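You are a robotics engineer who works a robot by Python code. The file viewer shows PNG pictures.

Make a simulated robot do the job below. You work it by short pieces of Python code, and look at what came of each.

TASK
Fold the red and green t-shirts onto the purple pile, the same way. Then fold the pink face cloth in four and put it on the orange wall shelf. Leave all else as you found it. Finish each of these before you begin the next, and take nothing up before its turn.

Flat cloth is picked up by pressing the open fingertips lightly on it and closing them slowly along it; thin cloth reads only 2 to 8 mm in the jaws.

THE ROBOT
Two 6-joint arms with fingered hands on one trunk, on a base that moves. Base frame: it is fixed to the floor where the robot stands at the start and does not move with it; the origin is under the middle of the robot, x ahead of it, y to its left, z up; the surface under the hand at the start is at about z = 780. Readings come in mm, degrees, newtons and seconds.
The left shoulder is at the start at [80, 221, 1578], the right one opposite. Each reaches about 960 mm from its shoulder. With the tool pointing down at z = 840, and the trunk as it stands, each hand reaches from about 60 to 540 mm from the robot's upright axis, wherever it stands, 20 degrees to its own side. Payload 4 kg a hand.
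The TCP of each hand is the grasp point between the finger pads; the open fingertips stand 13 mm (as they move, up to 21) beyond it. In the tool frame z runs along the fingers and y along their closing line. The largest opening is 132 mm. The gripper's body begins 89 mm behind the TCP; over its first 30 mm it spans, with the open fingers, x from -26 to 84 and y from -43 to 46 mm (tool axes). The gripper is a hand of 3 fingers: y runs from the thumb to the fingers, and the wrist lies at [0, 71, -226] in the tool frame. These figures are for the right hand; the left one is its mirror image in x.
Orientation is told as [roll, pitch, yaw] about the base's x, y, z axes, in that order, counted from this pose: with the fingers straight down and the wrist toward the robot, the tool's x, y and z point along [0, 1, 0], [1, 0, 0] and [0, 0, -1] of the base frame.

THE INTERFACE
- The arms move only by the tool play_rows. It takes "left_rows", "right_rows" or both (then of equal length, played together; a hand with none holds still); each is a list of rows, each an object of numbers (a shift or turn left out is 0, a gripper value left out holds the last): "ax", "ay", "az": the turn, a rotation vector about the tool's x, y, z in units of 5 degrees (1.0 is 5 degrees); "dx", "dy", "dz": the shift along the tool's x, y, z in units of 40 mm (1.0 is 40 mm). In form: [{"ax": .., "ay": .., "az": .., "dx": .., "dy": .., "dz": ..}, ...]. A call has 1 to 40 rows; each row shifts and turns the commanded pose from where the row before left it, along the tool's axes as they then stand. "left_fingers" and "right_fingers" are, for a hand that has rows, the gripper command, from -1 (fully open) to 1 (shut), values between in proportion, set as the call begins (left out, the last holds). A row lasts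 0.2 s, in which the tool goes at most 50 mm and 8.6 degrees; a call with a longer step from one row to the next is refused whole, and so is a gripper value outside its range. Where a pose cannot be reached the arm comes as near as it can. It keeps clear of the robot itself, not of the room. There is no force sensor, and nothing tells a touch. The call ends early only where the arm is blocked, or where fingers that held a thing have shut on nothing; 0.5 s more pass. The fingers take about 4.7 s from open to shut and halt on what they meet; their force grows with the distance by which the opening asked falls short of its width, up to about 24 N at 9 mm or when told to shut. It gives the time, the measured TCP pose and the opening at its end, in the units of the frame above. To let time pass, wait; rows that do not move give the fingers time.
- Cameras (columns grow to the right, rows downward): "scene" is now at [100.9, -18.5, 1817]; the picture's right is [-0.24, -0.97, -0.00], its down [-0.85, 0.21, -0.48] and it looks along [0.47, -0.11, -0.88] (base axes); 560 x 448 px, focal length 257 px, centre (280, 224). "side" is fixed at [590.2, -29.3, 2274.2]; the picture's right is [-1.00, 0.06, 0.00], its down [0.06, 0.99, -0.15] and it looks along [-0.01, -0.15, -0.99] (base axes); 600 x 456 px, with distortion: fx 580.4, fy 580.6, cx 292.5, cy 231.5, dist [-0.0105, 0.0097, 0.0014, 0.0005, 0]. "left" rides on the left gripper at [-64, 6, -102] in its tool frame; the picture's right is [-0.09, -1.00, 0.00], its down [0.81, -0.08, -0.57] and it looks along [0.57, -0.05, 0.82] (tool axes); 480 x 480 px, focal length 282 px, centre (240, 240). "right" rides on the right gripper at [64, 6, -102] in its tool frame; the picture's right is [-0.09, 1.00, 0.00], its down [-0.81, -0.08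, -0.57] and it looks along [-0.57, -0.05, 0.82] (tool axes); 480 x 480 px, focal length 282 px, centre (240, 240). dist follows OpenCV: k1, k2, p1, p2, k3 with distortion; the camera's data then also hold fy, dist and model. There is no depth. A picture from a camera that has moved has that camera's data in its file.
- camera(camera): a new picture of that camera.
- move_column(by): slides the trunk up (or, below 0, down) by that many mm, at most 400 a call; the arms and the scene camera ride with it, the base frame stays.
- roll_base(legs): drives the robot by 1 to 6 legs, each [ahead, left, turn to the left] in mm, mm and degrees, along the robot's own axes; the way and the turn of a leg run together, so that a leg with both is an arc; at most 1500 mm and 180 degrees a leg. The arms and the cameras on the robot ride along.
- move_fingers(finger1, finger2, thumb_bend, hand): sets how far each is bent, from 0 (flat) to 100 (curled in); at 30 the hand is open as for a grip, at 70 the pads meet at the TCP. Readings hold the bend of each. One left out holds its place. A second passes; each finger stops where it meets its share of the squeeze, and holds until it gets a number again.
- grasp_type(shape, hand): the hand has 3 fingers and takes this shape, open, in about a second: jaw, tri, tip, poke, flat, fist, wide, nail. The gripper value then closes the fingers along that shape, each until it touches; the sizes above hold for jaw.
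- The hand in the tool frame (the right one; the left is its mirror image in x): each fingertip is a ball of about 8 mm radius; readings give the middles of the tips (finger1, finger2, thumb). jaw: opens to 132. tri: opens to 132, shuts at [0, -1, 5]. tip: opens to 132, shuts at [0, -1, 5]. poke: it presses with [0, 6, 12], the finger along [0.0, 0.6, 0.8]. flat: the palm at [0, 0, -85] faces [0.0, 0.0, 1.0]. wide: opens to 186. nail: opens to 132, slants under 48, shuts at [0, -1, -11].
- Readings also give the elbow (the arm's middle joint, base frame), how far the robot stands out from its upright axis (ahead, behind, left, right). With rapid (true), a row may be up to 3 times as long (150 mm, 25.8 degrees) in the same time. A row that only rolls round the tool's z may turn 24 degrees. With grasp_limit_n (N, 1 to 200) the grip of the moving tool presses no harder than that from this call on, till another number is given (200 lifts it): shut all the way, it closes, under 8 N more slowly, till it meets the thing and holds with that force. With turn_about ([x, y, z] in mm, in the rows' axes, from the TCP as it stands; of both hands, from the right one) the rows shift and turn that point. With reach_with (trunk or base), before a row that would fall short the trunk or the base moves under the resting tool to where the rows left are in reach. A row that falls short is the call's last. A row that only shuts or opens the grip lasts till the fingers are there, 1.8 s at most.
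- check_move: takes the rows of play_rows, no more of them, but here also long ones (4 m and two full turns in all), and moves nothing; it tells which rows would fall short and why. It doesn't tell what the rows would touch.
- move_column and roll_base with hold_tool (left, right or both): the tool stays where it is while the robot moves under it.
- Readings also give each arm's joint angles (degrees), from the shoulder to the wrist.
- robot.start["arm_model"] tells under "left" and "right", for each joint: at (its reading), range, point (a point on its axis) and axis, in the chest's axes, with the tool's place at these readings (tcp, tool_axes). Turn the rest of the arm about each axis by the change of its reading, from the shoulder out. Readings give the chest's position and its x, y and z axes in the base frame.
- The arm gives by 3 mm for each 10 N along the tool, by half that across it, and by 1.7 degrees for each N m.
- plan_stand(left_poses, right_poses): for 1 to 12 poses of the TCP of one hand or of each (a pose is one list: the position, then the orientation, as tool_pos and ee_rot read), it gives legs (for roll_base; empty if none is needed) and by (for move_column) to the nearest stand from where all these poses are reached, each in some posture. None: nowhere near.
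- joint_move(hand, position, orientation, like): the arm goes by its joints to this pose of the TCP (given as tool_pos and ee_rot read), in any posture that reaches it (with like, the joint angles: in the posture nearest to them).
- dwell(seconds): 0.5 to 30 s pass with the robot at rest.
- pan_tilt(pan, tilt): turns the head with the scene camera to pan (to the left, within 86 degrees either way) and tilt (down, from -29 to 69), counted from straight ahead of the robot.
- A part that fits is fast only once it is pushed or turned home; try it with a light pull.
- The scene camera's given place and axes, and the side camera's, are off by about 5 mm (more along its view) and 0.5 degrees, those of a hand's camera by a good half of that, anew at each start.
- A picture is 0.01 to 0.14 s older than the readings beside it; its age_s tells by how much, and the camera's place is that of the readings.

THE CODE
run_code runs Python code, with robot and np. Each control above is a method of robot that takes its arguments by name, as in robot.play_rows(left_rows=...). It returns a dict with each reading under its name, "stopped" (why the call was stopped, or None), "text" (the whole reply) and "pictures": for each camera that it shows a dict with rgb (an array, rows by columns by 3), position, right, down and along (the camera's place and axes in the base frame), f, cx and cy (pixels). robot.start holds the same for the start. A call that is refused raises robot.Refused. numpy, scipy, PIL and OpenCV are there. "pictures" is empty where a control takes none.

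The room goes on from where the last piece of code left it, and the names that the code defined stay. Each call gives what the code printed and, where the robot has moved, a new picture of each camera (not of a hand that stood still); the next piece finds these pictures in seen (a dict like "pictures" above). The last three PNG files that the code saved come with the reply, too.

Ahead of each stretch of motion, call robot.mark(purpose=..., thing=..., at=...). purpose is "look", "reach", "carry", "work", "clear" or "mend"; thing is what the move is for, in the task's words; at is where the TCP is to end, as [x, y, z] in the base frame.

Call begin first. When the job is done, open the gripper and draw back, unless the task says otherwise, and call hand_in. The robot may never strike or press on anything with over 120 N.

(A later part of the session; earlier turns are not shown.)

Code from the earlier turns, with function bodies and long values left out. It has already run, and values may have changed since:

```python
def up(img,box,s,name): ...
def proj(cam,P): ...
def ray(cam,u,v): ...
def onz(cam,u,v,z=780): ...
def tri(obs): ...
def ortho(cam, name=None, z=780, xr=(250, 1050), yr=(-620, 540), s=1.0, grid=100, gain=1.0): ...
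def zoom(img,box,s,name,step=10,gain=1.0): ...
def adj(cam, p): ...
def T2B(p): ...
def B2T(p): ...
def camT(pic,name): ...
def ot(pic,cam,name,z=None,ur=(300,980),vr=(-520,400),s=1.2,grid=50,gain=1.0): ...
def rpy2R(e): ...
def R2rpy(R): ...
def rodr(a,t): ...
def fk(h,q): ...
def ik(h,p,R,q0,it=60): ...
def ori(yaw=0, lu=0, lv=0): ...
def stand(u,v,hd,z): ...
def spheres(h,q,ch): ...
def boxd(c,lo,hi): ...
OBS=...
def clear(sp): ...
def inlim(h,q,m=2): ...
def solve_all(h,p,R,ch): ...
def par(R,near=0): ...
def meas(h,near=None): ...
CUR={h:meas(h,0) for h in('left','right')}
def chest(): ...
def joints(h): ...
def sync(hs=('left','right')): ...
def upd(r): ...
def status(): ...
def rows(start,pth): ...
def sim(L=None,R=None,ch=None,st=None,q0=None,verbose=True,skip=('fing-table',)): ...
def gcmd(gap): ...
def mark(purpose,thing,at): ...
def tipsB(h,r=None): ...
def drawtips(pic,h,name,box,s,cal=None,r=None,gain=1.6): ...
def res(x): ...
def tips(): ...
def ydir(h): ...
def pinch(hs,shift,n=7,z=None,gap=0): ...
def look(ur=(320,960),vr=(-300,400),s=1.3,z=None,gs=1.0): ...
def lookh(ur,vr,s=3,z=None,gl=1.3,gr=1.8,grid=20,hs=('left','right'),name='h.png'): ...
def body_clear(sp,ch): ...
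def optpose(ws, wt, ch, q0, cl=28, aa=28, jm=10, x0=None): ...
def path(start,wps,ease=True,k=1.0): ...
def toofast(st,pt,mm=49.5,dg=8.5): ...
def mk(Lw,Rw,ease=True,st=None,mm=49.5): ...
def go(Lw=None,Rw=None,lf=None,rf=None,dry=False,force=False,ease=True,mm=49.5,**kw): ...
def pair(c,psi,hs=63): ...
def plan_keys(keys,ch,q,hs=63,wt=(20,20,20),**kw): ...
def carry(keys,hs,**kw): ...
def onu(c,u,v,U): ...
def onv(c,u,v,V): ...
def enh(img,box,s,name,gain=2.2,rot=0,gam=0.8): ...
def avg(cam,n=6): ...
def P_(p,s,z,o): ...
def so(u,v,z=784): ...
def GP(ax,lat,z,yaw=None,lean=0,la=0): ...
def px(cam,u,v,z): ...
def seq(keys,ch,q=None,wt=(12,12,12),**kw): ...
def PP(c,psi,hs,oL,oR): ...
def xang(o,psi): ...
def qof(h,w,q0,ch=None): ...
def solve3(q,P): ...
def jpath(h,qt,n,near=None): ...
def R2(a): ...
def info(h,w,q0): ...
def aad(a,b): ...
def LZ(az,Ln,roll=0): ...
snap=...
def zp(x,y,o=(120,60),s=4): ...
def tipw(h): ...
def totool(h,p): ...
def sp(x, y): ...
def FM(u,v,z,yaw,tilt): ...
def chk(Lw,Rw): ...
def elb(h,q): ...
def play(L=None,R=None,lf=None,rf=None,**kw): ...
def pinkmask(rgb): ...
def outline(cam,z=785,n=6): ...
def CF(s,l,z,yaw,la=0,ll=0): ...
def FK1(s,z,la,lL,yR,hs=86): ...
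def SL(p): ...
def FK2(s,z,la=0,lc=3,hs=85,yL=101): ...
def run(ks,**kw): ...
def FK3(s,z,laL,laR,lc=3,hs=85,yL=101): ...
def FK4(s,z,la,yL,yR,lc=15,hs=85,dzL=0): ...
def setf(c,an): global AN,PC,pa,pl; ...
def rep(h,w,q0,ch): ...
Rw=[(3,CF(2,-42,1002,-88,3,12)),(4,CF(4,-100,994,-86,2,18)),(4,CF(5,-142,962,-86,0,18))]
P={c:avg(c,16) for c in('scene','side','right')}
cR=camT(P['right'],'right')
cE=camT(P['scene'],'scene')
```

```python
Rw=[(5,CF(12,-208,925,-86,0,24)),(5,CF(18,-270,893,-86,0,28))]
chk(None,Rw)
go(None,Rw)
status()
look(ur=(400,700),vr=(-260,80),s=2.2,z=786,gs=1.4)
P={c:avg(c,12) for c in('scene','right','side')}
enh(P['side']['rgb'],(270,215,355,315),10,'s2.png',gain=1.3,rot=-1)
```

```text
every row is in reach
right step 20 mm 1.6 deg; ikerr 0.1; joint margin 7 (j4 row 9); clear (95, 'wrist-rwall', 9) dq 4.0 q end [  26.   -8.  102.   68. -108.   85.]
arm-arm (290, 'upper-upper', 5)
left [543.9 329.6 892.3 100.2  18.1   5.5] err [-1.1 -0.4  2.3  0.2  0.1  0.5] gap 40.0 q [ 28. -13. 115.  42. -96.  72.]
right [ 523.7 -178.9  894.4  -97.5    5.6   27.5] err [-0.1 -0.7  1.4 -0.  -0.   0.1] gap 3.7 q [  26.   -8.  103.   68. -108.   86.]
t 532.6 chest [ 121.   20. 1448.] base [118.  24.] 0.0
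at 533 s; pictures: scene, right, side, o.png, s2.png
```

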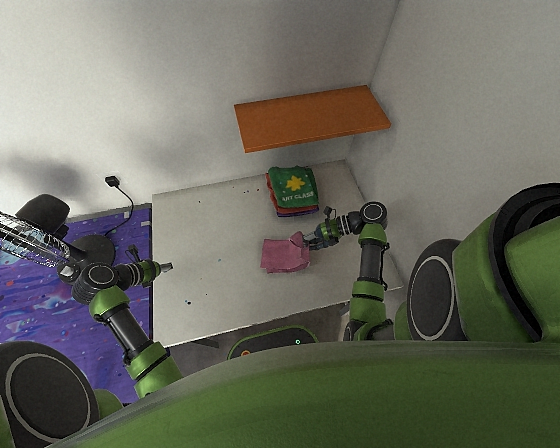

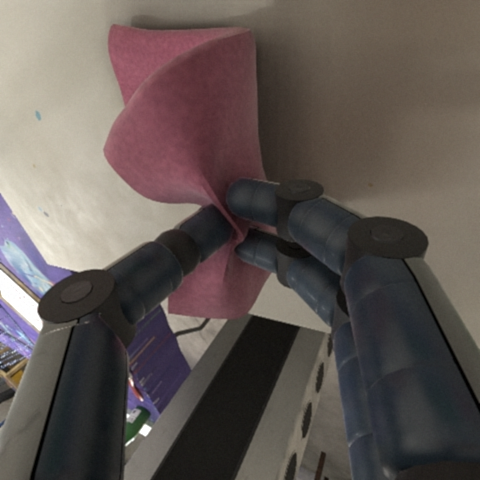

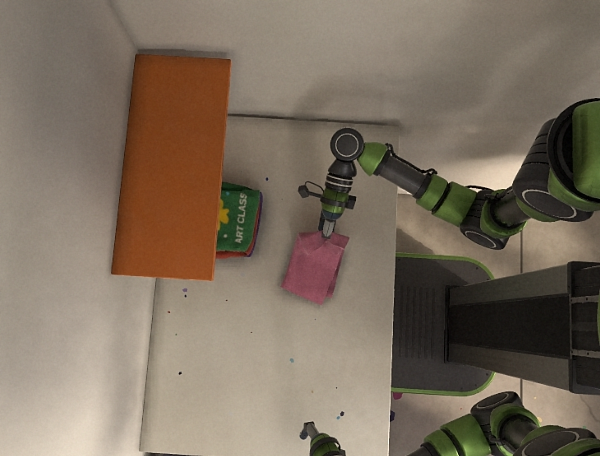

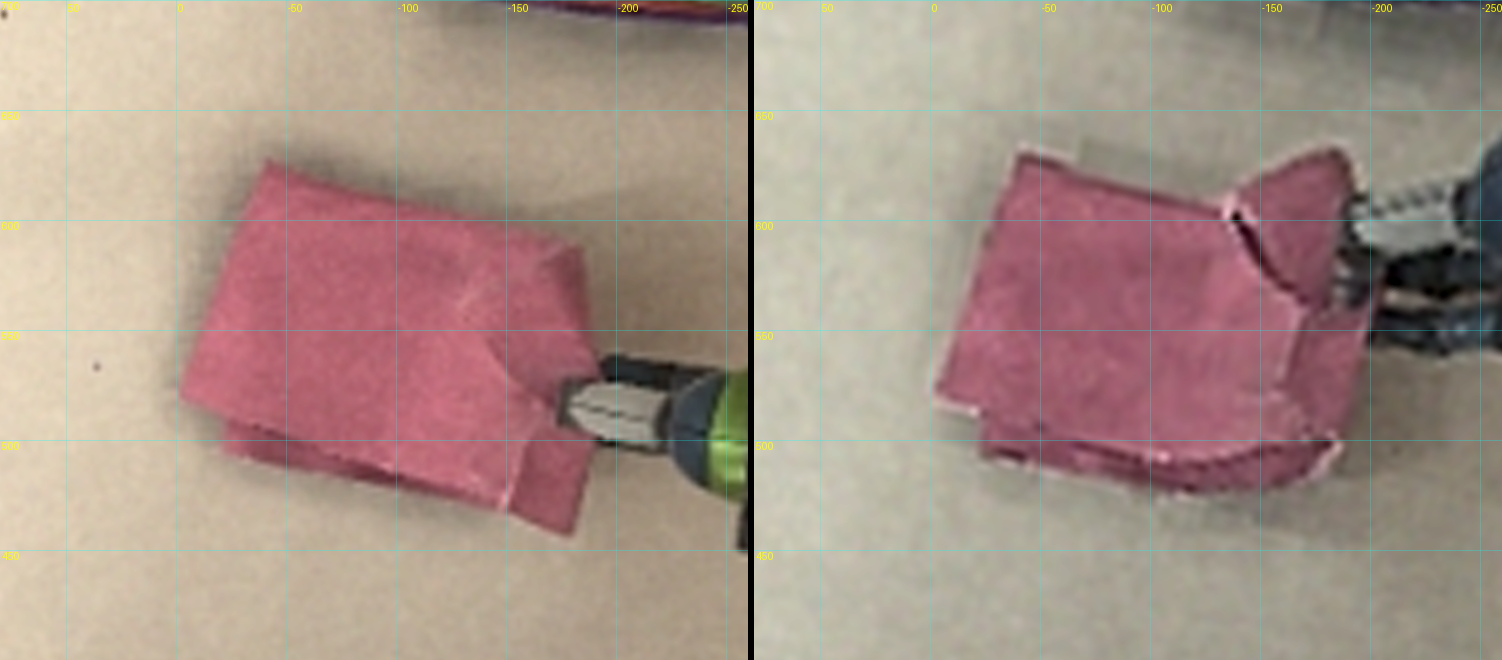

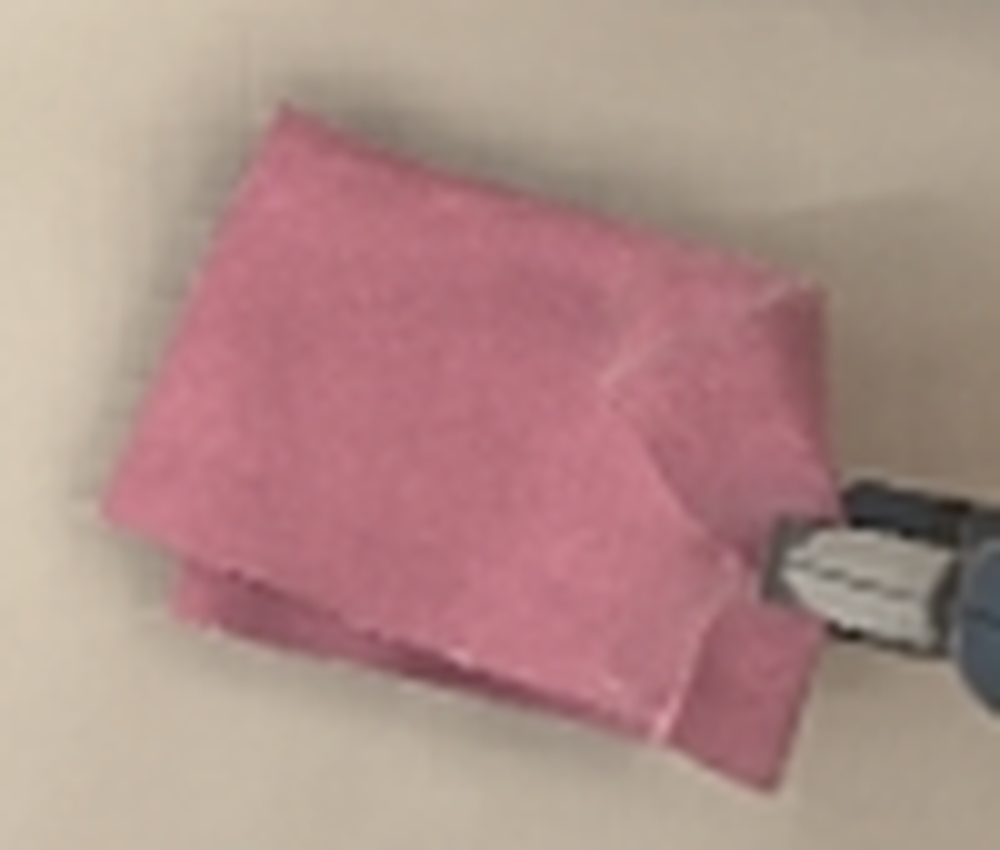

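```python
setf((563,-28),-13)
print(SL(CUR['right']))
Rw=[(4,CF(-2,-112,887,-86,0,28)),(5,CF(0,-62,850,-88,0,27))]
mark('work','second fold of the pink face cloth',CF(1,-45,830,-90))
go(None,Rw)
status()
look(ur=(420,700),vr=(-220,60),s=2.6,z=795,gs=1.4)
P={c:avg(c,6) for c in('scene','right','side')}
enh(P['right']['rgb'],(40,0,400,360),3,'s3.png',gain=1.8)
```

```text
[  -4.4 -155.1]
right step 16 mm 0.6 deg; ikerr 0.1; joint margin 8 (j4 row 0); clear (91, 'cam-pile', 8) dq 3.0 q end [  9.  -9.  96.  67. -87.  88.]
arm-arm (291, 'upper-upper', 1)
left [543.9 329.8 892.3 100.2  18.1   5.5] err [-1.1 -0.2  2.3  0.2  0.1  0.5] gap 40.0 q [ 28. -13. 115.  42. -96.  72.]
right [ 549.1  -89.2  851.4 -100.7    5.8   26.4] err [ 0.  -0.7  1.4  0.3 -0.2  0.1] gap 3.7 q [  9.  -9.  97.  67. -87.  88.]
t 534.9 chest [ 121.   20. 1448.] base [118.  24.] 0.0
at 535 s; pictures: scene, right, side, o.png, s3.png
```

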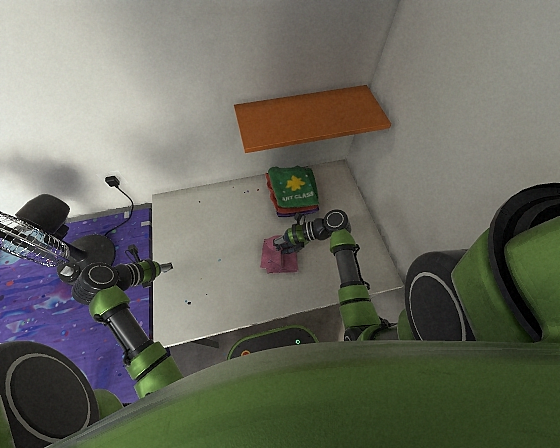

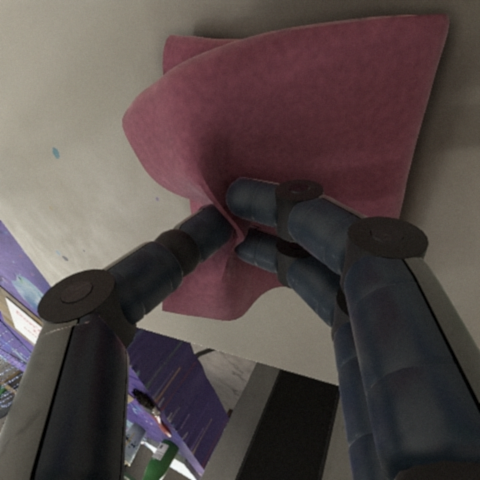

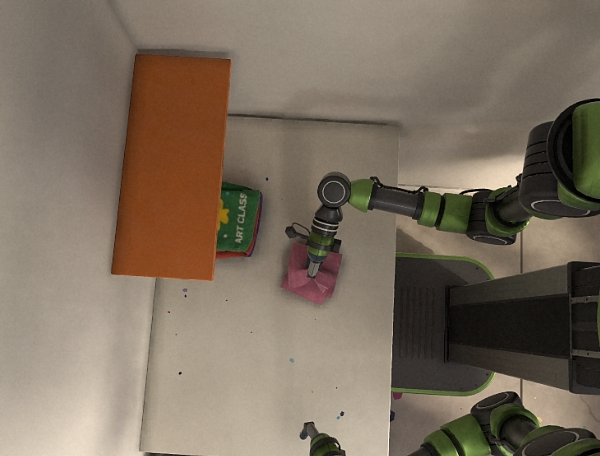

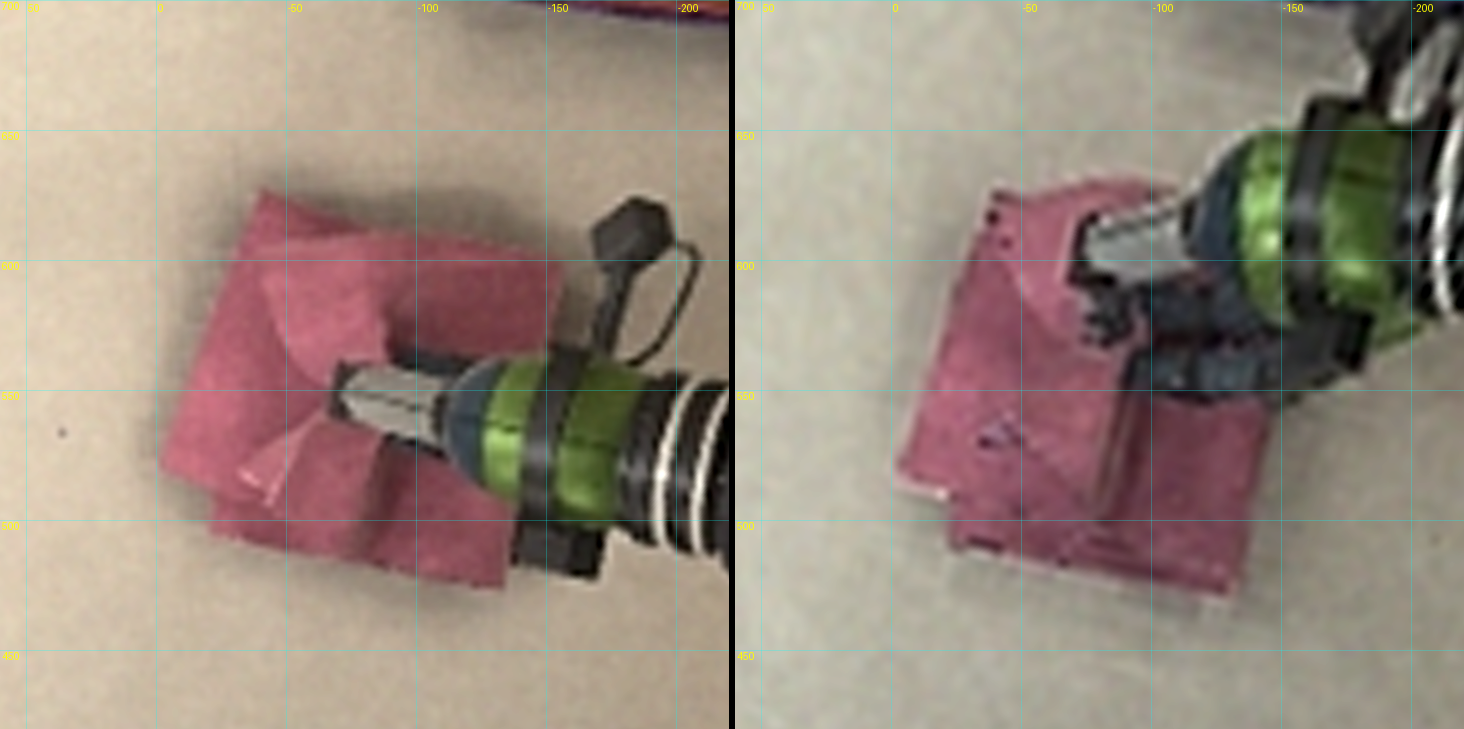

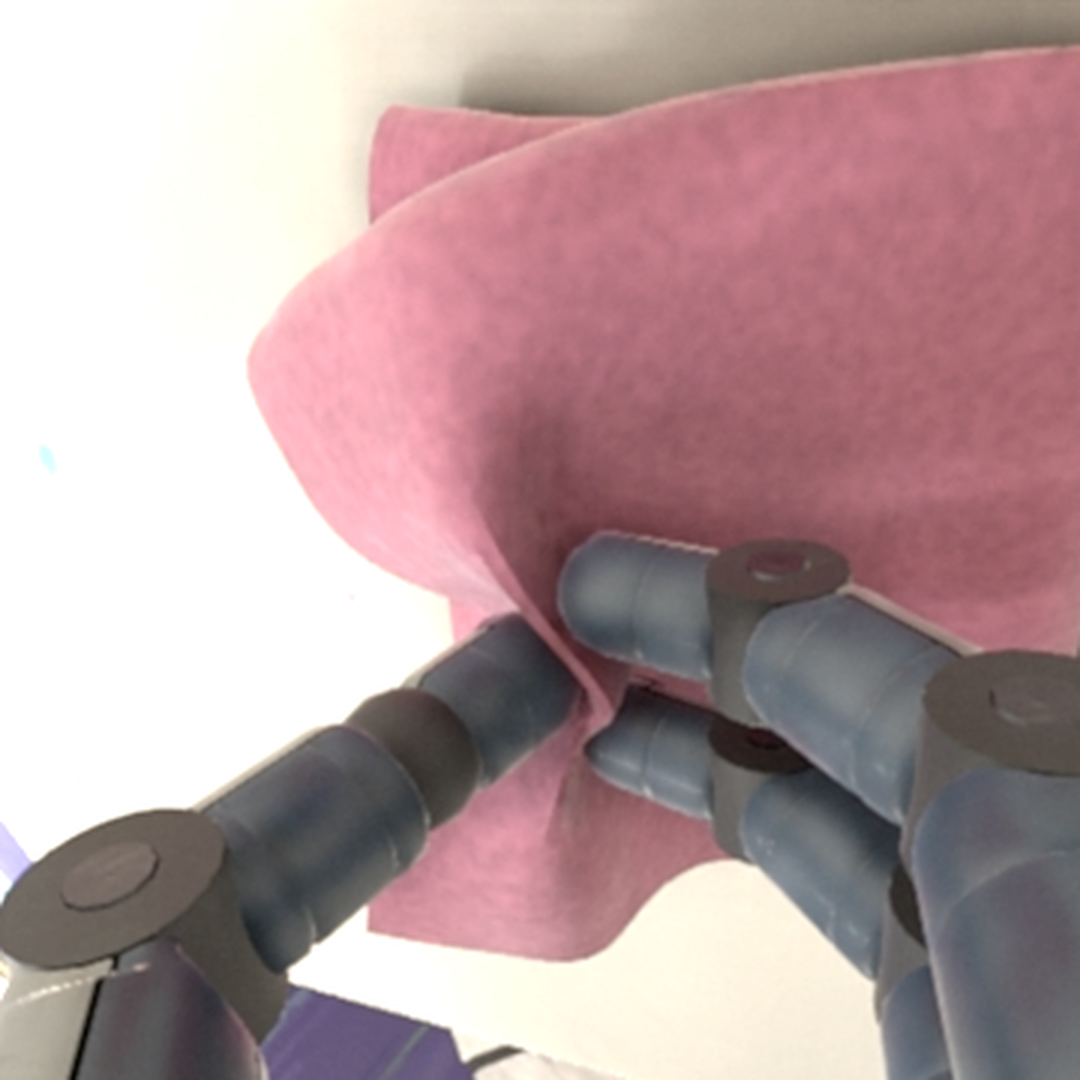

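```python
print(CUR)
status() if callable(status) else print(status)
snap()
import inspect
```

```text
{'left': array([545., 330., 890., 100.,  18.,   5.]), 'right': array([ 549.1,  -88.4,  850. , -101. ,    6.1,   26.3])}
left [543.9 329.8 892.3 100.2  18.1   5.5] err [-1.1 -0.2  2.3  0.2  0.1  0.5] gap 40.0 q [ 28. -13. 115.  42. -96.  72.]
right [ 549.1  -89.2  851.4 -100.7    5.8   26.4] err [ 0.  -0.7  1.4  0.3 -0.2  0.1] gap 3.7 q [  9.  -9.  97.  67. -87.  88.]
t 534.9 chest [ 121.   20. 1448.] base [118.  24.] 0.0
at 535 s; pictures: all.png
```

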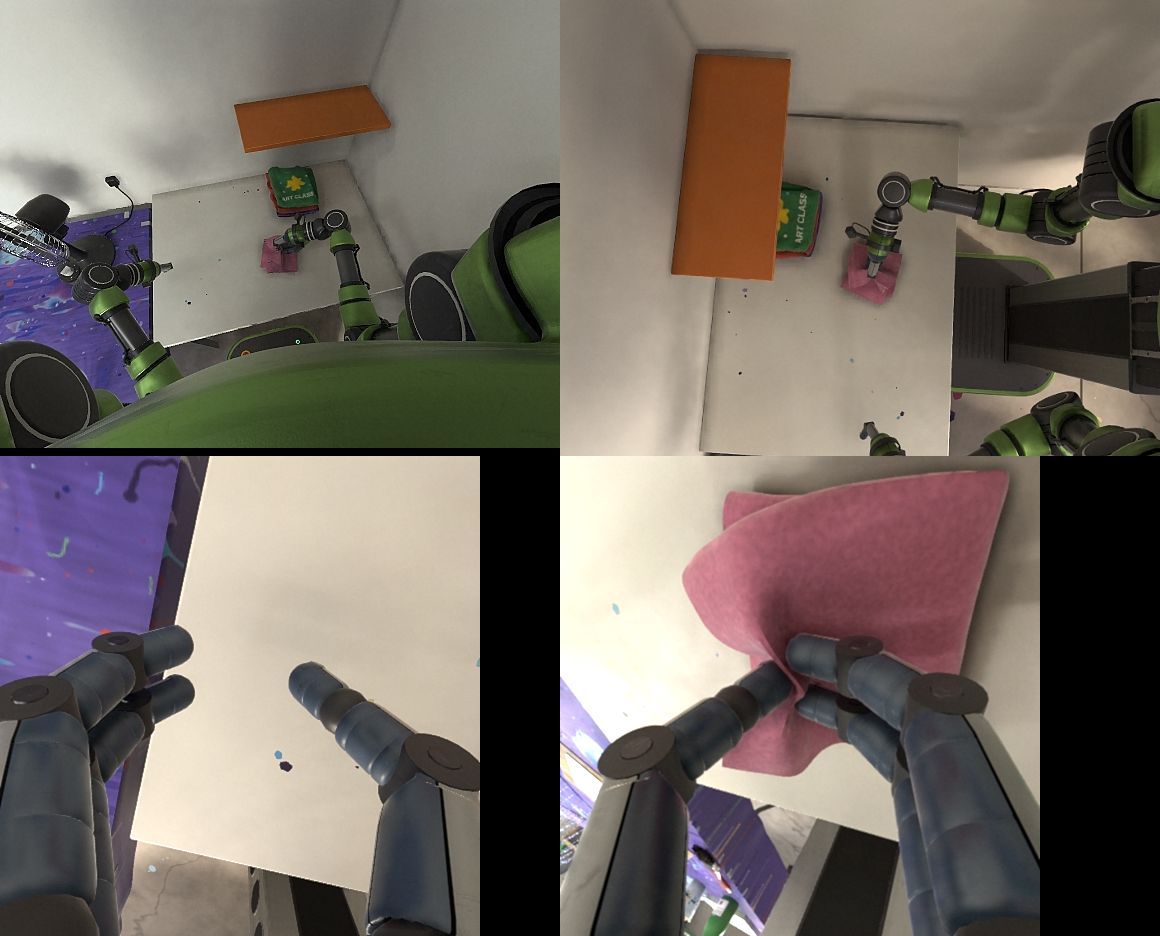

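```python
w=CF(2,-45,830,-90,0,25)
mark('work','pink face cloth',w)
go(None,[(5,w)])
status()
snap()
look((420,720),(-230,70),2.0,795)
```

```text
right step 8 mm 0.8 deg; ikerr 0.1; joint margin 29 (j4 row 0); clear (76, 'cam-pile', 4) dq 2.0 q end [  5.  -8.  93.  66. -81.  89.]
arm-arm (295, 'upper-upper', 0)
left [543.9 329.8 892.3 100.2  18.1   5.5] err [-1.1 -0.2  2.3  0.2  0.1  0.5] gap 40.0 q [ 28. -13. 115.  42. -96.  72.]
right [ 554.3  -73.   831.6 -102.9    5.5   24.5] err [-0.5 -0.7  1.6  0.1 -0.1  0.1] gap 3.7 q [  5.  -9.  94.  66. -81.  89.]
t 536.2 chest [ 121.   20. 1448.] base [118.  24.] 0.0
at 536 s; pictures: scene, right, side, all.png, o.png
```

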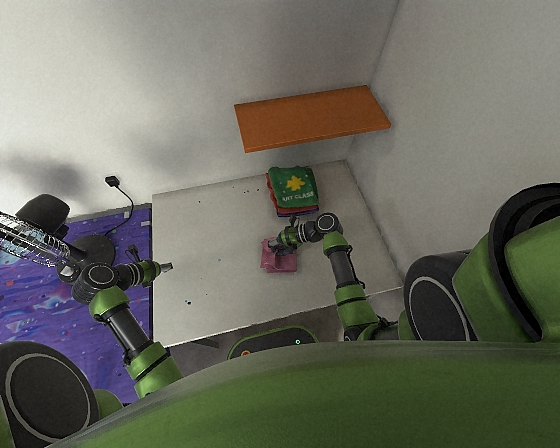

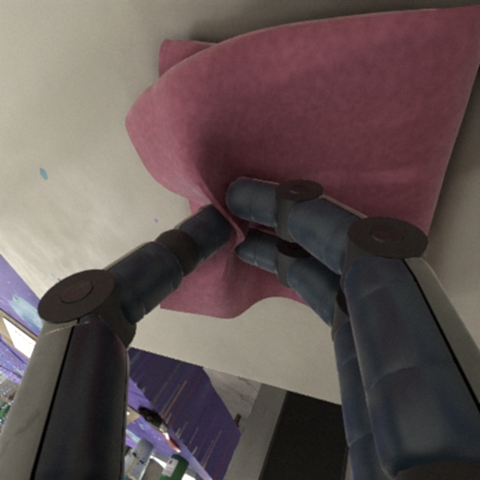

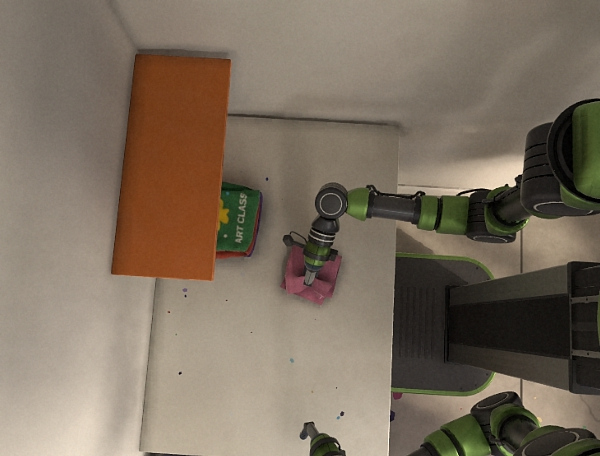

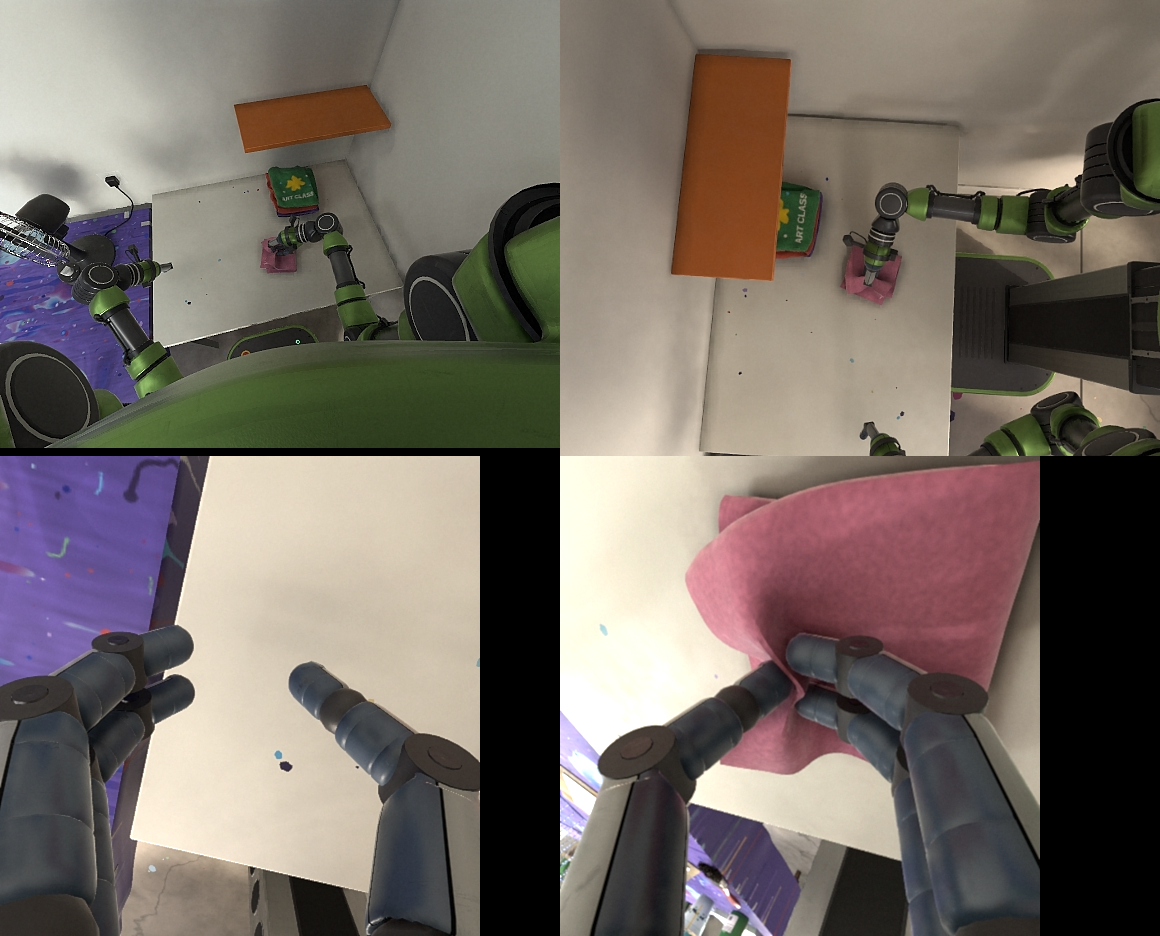

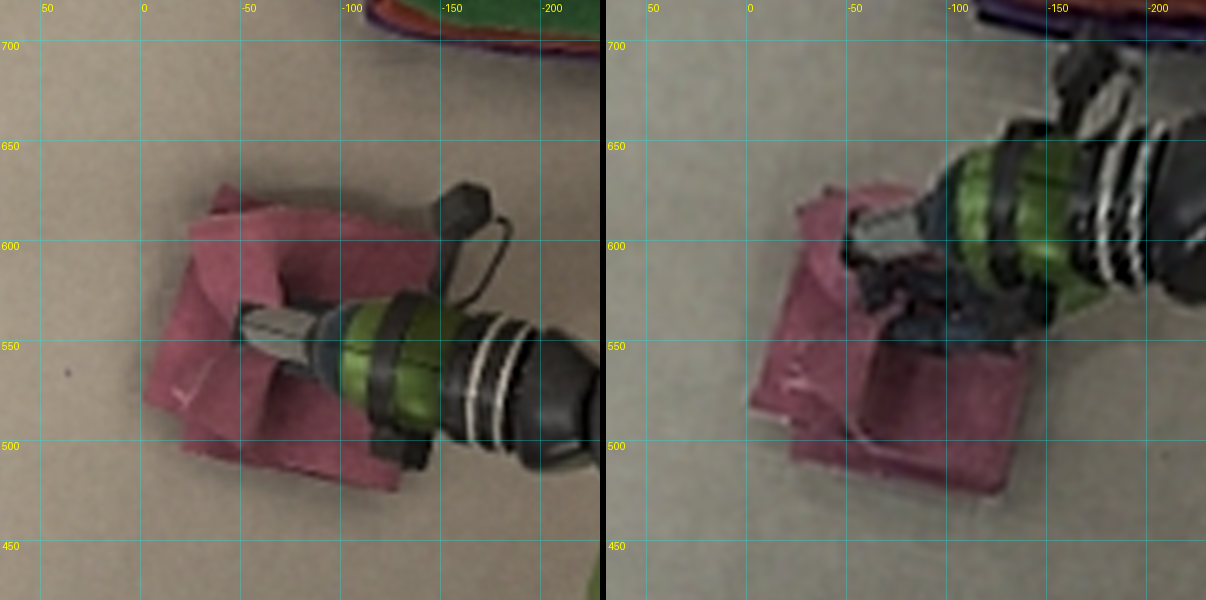

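```python
w=CF(2,-62,900,-90,0,15)
mark('clear','pink face cloth',w)
go(None,[(6,CF(2,-38,833,-90,0,25))],rf=gcmd(40),ease=False)
status()
snap()
go(None,[(2,CF(2,-42,855,-90,0,23)),(4,w)])
status()
snap()
look((420,720),(-230,70),2.0,792)
```

```text
right step 1 mm 0.0 deg; ikerr 0.0; joint margin 34 (j4 row 0); clear (76, 'cam-pile', 0) dq 0.0 q end [  4.  -8.  93.  65. -80.  90.]
arm-arm (297, 'upper-upper', 0)
left [543.9 329.8 892.2 100.2  18.1   5.5] err [-1.1 -0.2  2.2  0.2  0.1  0.5] gap 40.0 q [ 28. -13. 115.  42. -96.  72.]
right [ 555.9  -66.7  834.2 -103.     5.5   24.5] err [-0.5 -1.2  1.2  0.  -0.1  0.1] gap 41.4 q [  4.  -8.  94.  66. -80.  90.]
t 537.7 chest [ 121.   20. 1448.] base [118.  24.] 0.0
right step 16 mm 2.7 deg; ikerr 0.1; joint margin 27 (j4 row 5); clear (80, 'cam-pile', 0) dq 4.0 q end [  2.  -9. 109.  54. -88. 105.]
arm-arm (297, 'upper-upper', 0)
left [543.9 329.9 892.2 100.2  18.1   5.5] err [-1.1 -0.1  2.2  0.2  0.1  0.5] gap 40.0 q [ 28. -13. 115.  42. -96.  72.]
right [ 550.6  -89.7  901.4 -103.1    3.3   14.8] err [-0.4 -0.8  1.4 -0.1 -0.   0.2] gap 41.4 q [  2.  -9. 110.  54. -88. 105.]
t 539.2 chest [ 121.   20. 1448.] base [118.  24.] 0.0
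at 539 s; pictures: scene, right, side, all.png, o.png
```

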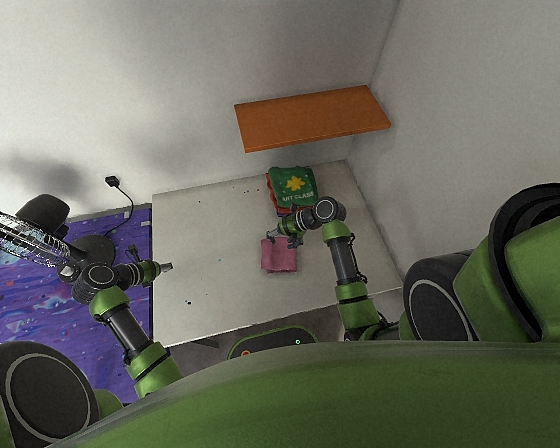

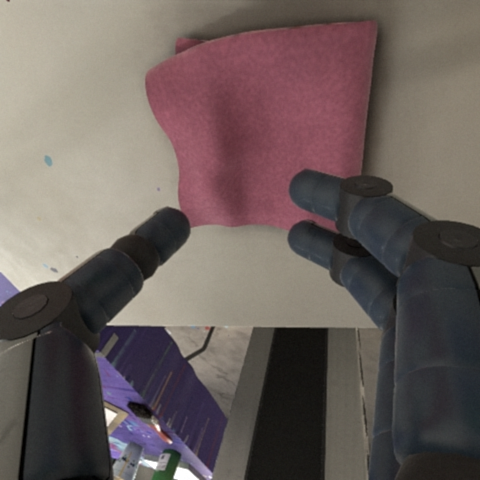

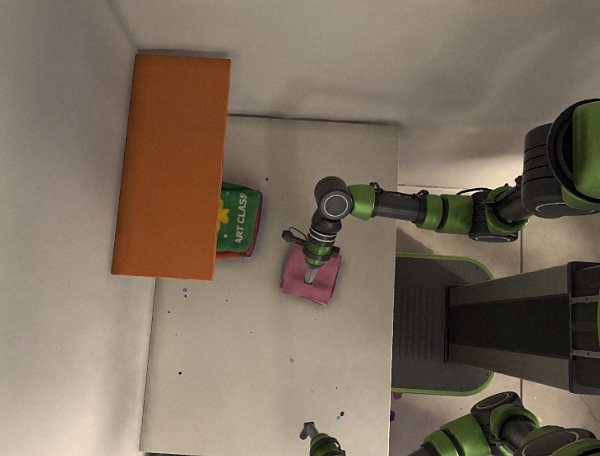

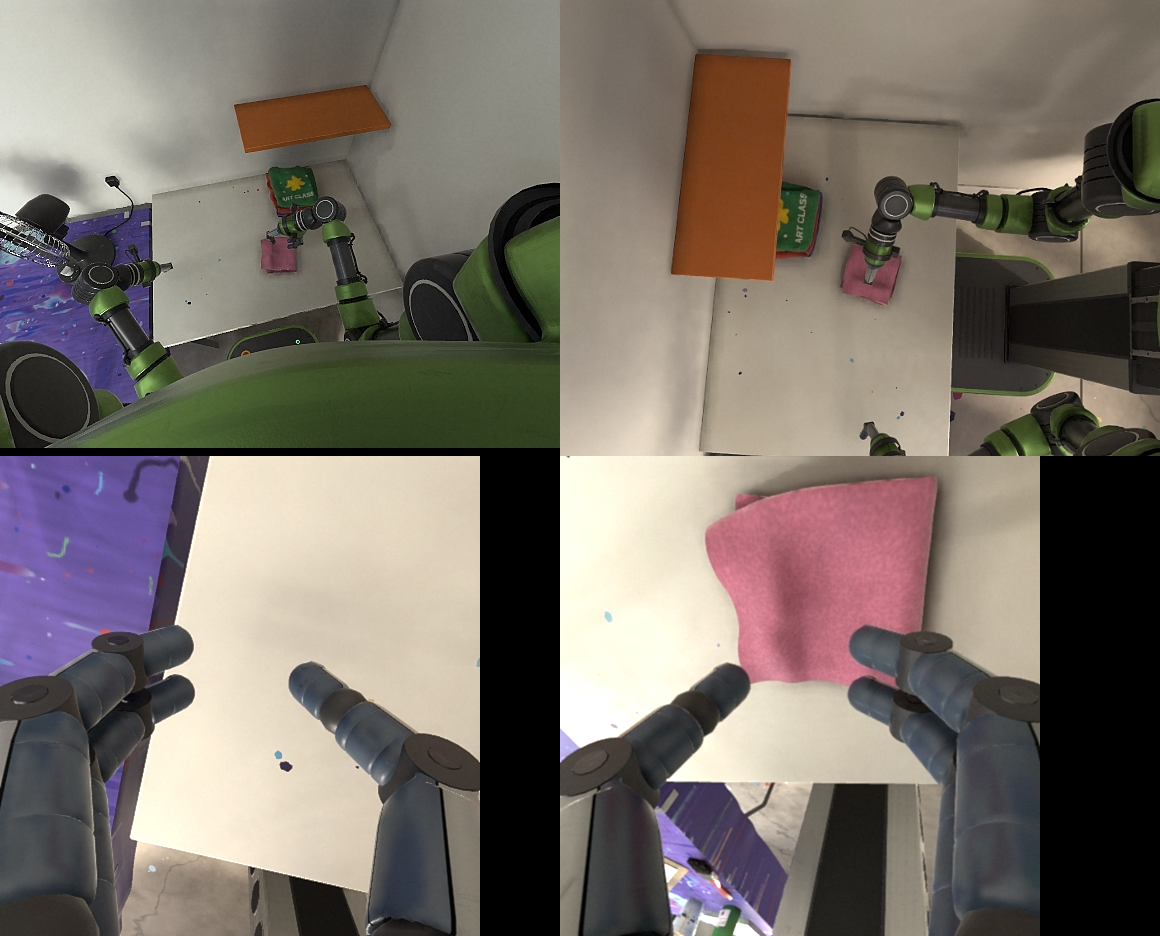

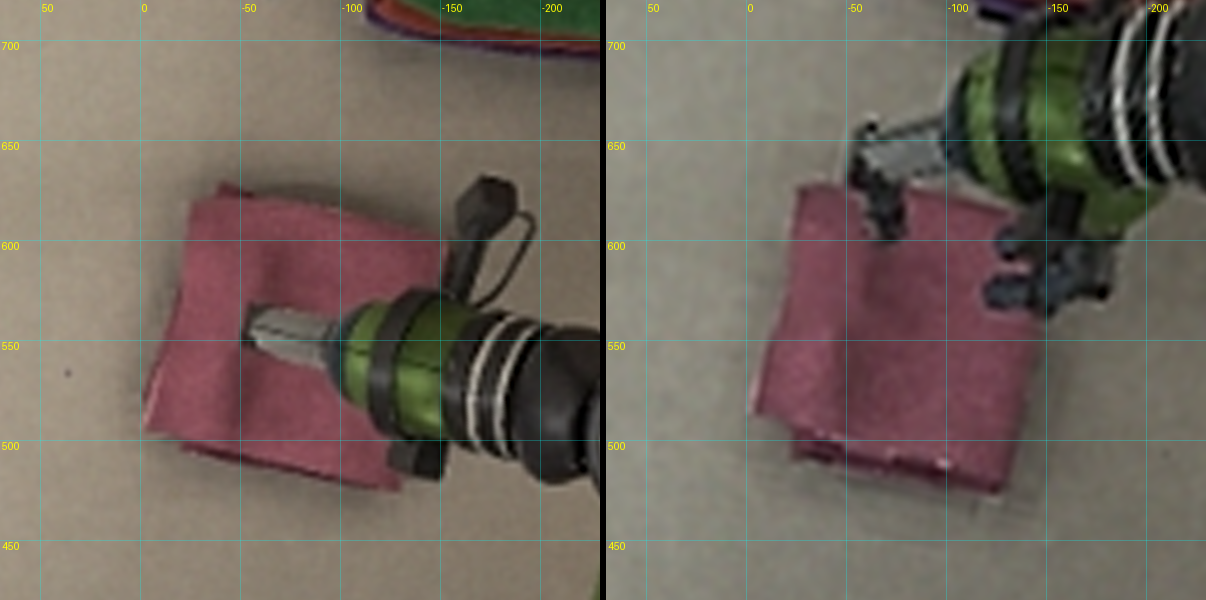

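```python
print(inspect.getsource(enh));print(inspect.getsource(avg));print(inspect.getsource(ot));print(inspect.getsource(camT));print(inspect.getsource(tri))
p=avg('right',8)
enh(p['rgb'],(120,0,420,260),3.5,'r.png',1.6)
s_=avg('scene',10);enh(s_['rgb'],(250,225,310,285),12,'s.png',1.6)
d_=avg('side',10);enh(d_['rgb'],(270,235,355,315),10,'d.png',1.6)
```

```text
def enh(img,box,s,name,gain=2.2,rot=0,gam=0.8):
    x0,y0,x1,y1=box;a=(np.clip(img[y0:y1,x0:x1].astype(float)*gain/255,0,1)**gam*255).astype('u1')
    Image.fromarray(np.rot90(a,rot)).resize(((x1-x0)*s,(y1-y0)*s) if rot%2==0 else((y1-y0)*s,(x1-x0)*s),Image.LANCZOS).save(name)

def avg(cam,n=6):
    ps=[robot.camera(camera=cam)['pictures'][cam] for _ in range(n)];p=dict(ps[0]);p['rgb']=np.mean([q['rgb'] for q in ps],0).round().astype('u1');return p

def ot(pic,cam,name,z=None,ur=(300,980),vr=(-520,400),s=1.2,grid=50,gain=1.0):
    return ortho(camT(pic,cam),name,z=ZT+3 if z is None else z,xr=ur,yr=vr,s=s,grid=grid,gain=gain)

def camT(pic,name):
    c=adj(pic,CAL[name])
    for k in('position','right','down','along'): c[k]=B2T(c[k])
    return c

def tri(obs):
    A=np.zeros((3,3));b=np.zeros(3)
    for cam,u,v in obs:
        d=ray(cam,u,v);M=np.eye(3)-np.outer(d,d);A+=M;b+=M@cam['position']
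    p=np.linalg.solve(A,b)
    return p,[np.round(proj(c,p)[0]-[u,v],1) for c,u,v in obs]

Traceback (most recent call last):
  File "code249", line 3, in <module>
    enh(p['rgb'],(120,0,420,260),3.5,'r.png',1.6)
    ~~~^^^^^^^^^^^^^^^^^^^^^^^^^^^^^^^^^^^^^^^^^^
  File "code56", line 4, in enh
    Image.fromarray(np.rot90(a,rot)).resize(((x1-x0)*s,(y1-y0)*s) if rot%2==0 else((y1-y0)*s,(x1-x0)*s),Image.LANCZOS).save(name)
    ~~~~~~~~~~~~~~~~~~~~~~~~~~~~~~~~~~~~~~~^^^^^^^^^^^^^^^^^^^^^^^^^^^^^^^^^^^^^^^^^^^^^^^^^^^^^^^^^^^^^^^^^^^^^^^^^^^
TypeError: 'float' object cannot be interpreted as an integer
at 539 s; pictures: none, as the robot has not moved
```

```python
enh(p['rgb'],(120,0,420,260),3,'r.png',1.6)
s_=avg('scene',10);enh(s_['rgb'],(250,225,310,285),12,'s.png',1.6)
d_=avg('side',10);enh(d_['rgb'],(270,235,355,315),10,'d.png',1.6)
```

```text
at 539 s; pictures: r.png, s.png, d.png
```

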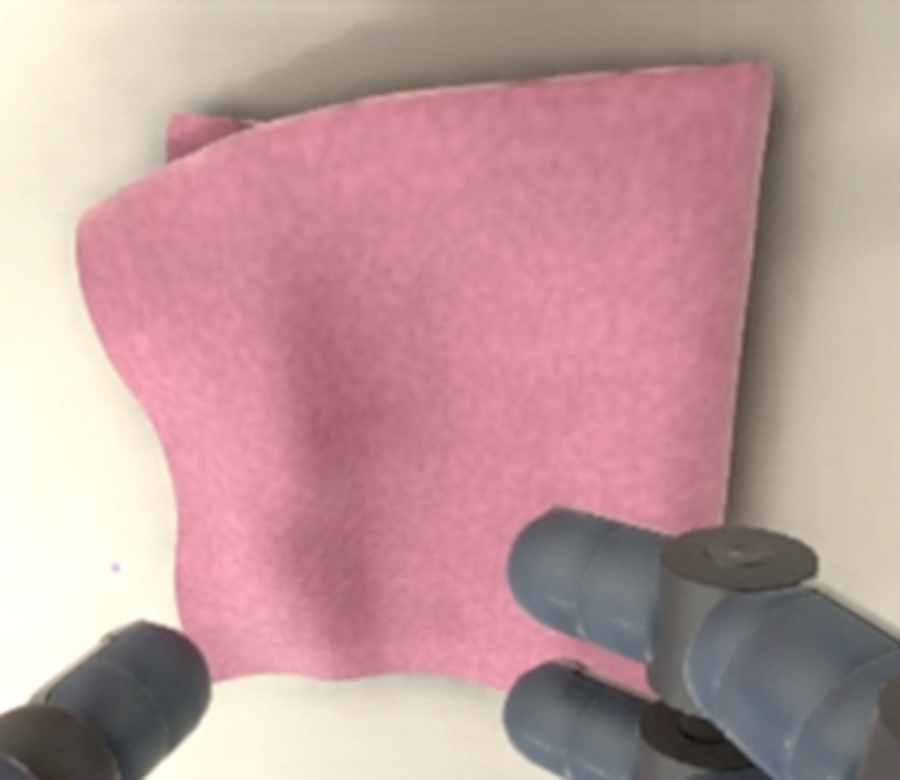

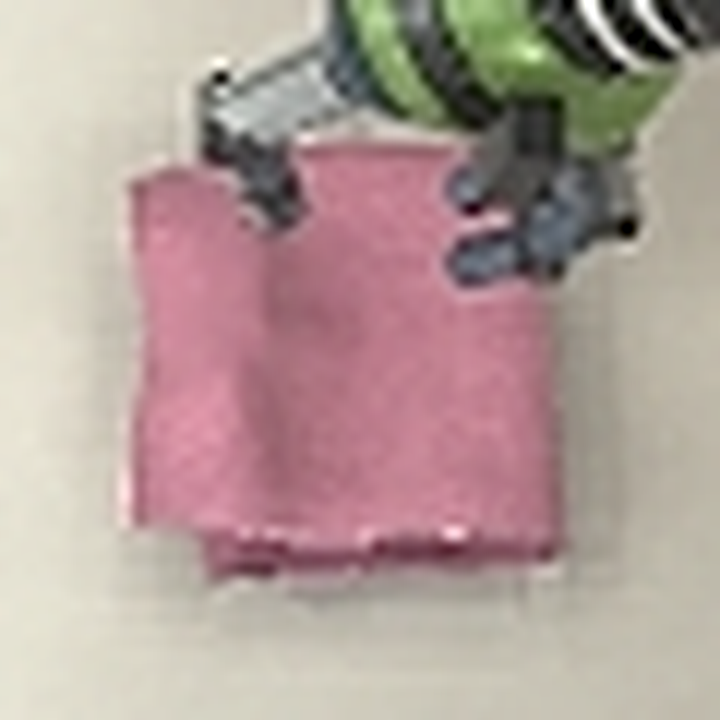

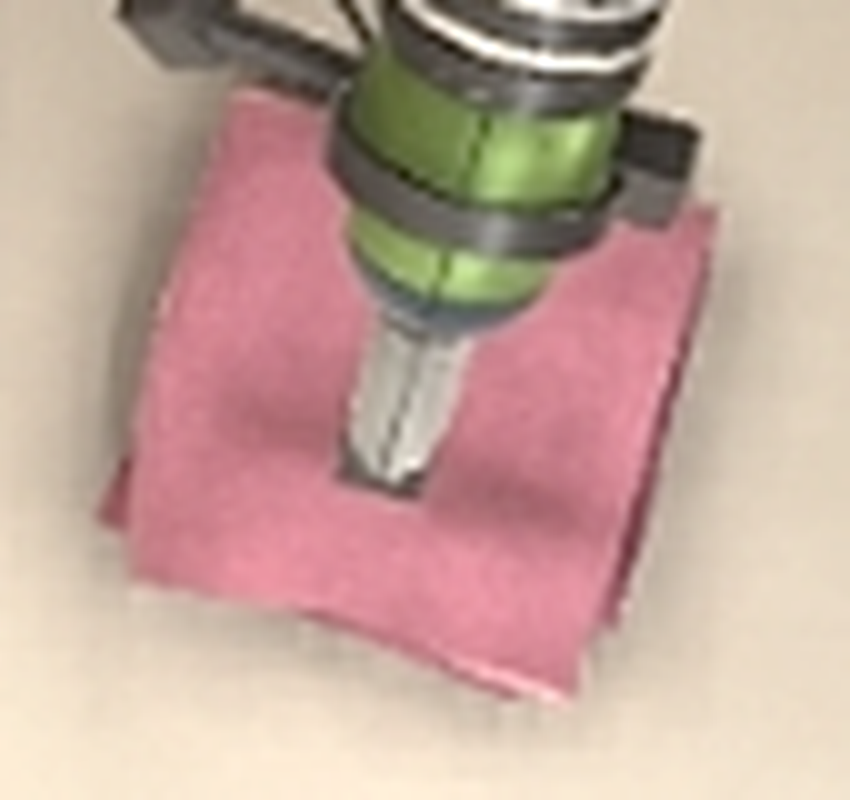

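```python
c=camT(p,'right');print(np.round(c['position']))
for x,y in [(376.5,24),(372,70),(366,130),(361.5,172)]:
    q=onz(c,x,y,788);print(np.round(q,1),SL(q))
cs=camT(s_,'scene');cd=camT(d_,'side')
print('far spine corner',tri([(c,376,21.5),(cd,270+23.2-.5,235+9.0-.5)]))
print('near spine corner',tri([(cs,250+565/12-.5,225+555/12-.5),(cd,270+71.8-.5,235+20.8-.5)]))
print('far top corner',tri([(c,147,72),(cd,270+13.2-.5,235+58.0-.5),(cs,250+130/12-.5,225+182/12-.5)]))
print('near top corner',tri([(cd,270+57.5-.5,235+69.5-.5),(cs,250+128/12-.5,225+525/12-.5)]))
tips();print(OBS)
```

```text
[ 605. -135.  996.]
[ 600.  -156.5  788. ] [  65.  -116.9]
[ 578.4 -152.7  788. ] [  43.1 -118. ]
[ 544.5 -146.7  788. ] [   8.7 -119.8]
[ 515.8 -141.4  788. ] [ -20.5 -121.1]
far spine corner (array([ 601.1, -161.1,  734.8]), [array([-0.9, -0.8]), array([ 0.3, -0.2])])
near spine corner (array([ 474.2, -129.9,  791.1]), [array([ 0., -0.]), array([-0. ,  0.1])])
far top corner (array([618.8, -24.7, 812.4]), [array([2.1, 1.4]), array([ 0., -0.]), array([-0.3, -0.3])])
near top corner (array([506.2,  -2.3, 816.1]), [array([0. , 0.1]), array([ 0., -0.])])
left [[-11.7, 28.0, 5.2], [12.2, 28.1, 5.8], [-0.2, -29.4, 4.4]] [58.0, 58.0, 58.0]
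right [[12.3, 28.5, 4.9], [-12.9, 28.5, 5.2], [-0.1, -29.8, 4.1]] [58.0, 58.0, 57.0]
{'shelf': ([751, -484, 1128], [960, -25, 1151]), 'back': ([949, -600, 0], [1100, 2000, 3000]), 'rwall': ([-2000, -700, 0], [1100, -497, 3000]), 'table': ([334, -493, 755], [952, 384, 781]), 'brk0a': ([925, -100, 1033], [950, -76, 1130]), 'brk0b': ([893, -95, 1090], [950, -81, 1130]), 'brk0c': ([780, -100, 1122], [950, -76, 1130]), 'brk1a': ([925, -432, 1033], [950, -408, 1130]), 'brk1b': ([893, -427, 1090], [950, -413, 1130]), 'brk1c': ([780, -432, 1122], [950, -408, 1130]), 'pile': ([695, -288, 781], [915, -100, 885])}
at 539 s; pictures: none, as the robot has not moved
```

```python
def tp(s,Tl,Tz,dist,Fz,la=0):
    # pose from thumb centre (l,z), tip distance, finger centre height; thumb on the left
    a=np.arcsin((Tz-Fz)/dist);Fl=Tl-dist*np.cos(a);lean=np.degrees(a)-np.degrees(0.8/dist)
    ml,mz=(Tl+Fl)/2,(Tz+Fz)/2;r=np.radians(lean)
    return CF(s,ml-4.6*np.sin(r)-0.5,mz+4.6*np.cos(r),-90,la,lean)
w0=tp(0.5,-73,796.5,60,789.3);print(np.round(w0,1),SL(w0))
w1=tp(0.5,-76,796.5,25,789.3);print(np.round(w1,1),SL(w1))
wa=list(w0);wa[2]+=16
wm=list(w0);wm[2]+=50;wm[1]+=4
mark('reach','pink face cloth',w0)
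go(None,[(4,wm),(3,wa)],rf=gcmd(43))
status();tips();print([ (SL(t),round(t[2],1)) for t in tipw('right')])
snap()
```

```text
[ 540.1 -129.2  797.5 -103.     1.4    6. ] [   0.5 -103.8]
[ 543.3 -115.5  797.3 -103.     3.4   14.5] [  0.5 -89.7]
right step 22 mm 3.0 deg; ikerr 0.2; joint margin 27 (j4 row 1); clear (80, 'cam-pile', 6) dq 3.0 q end [  4.  -9.  98.  46. -83.  96.]
arm-arm (297, 'upper-upper', 0)
left [543.9 329.8 892.3 100.2  18.1   5.5] err [-1.1 -0.2  2.3  0.2  0.1  0.5] gap 40.0 q [ 28. -13. 115.  42. -96.  72.]
right [ 540.  -130.1  815.4 -103.1    1.3    6.1] err [-0.2 -0.8  1.9 -0.1 -0.1  0.1] gap 43.3 q [  4.  -9.  99.  46. -83.  96.]
t 541.1 chest [ 121.   20. 1448.] base [118.  24.] 0.0
left [[-11.7, 28.0, 5.2], [12.2, 28.1, 5.8], [-0.2, -29.4, 4.4]] [58.0, 58.0, 58.0]
right [[12.3, 28.5, 4.9], [-11.7, 29.9, 4.8], [-0.1, -29.8, 4.1]] [57.0, 57.0, 57.0]
[(array([  12.8, -132.4]), np.float64(807.5)), (array([ -11.2, -133.8]), np.float64(807.4)), (array([  0.4, -74.6]), np.float64(814.5))]
at 541 s; pictures: scene, right, side, all.png
```

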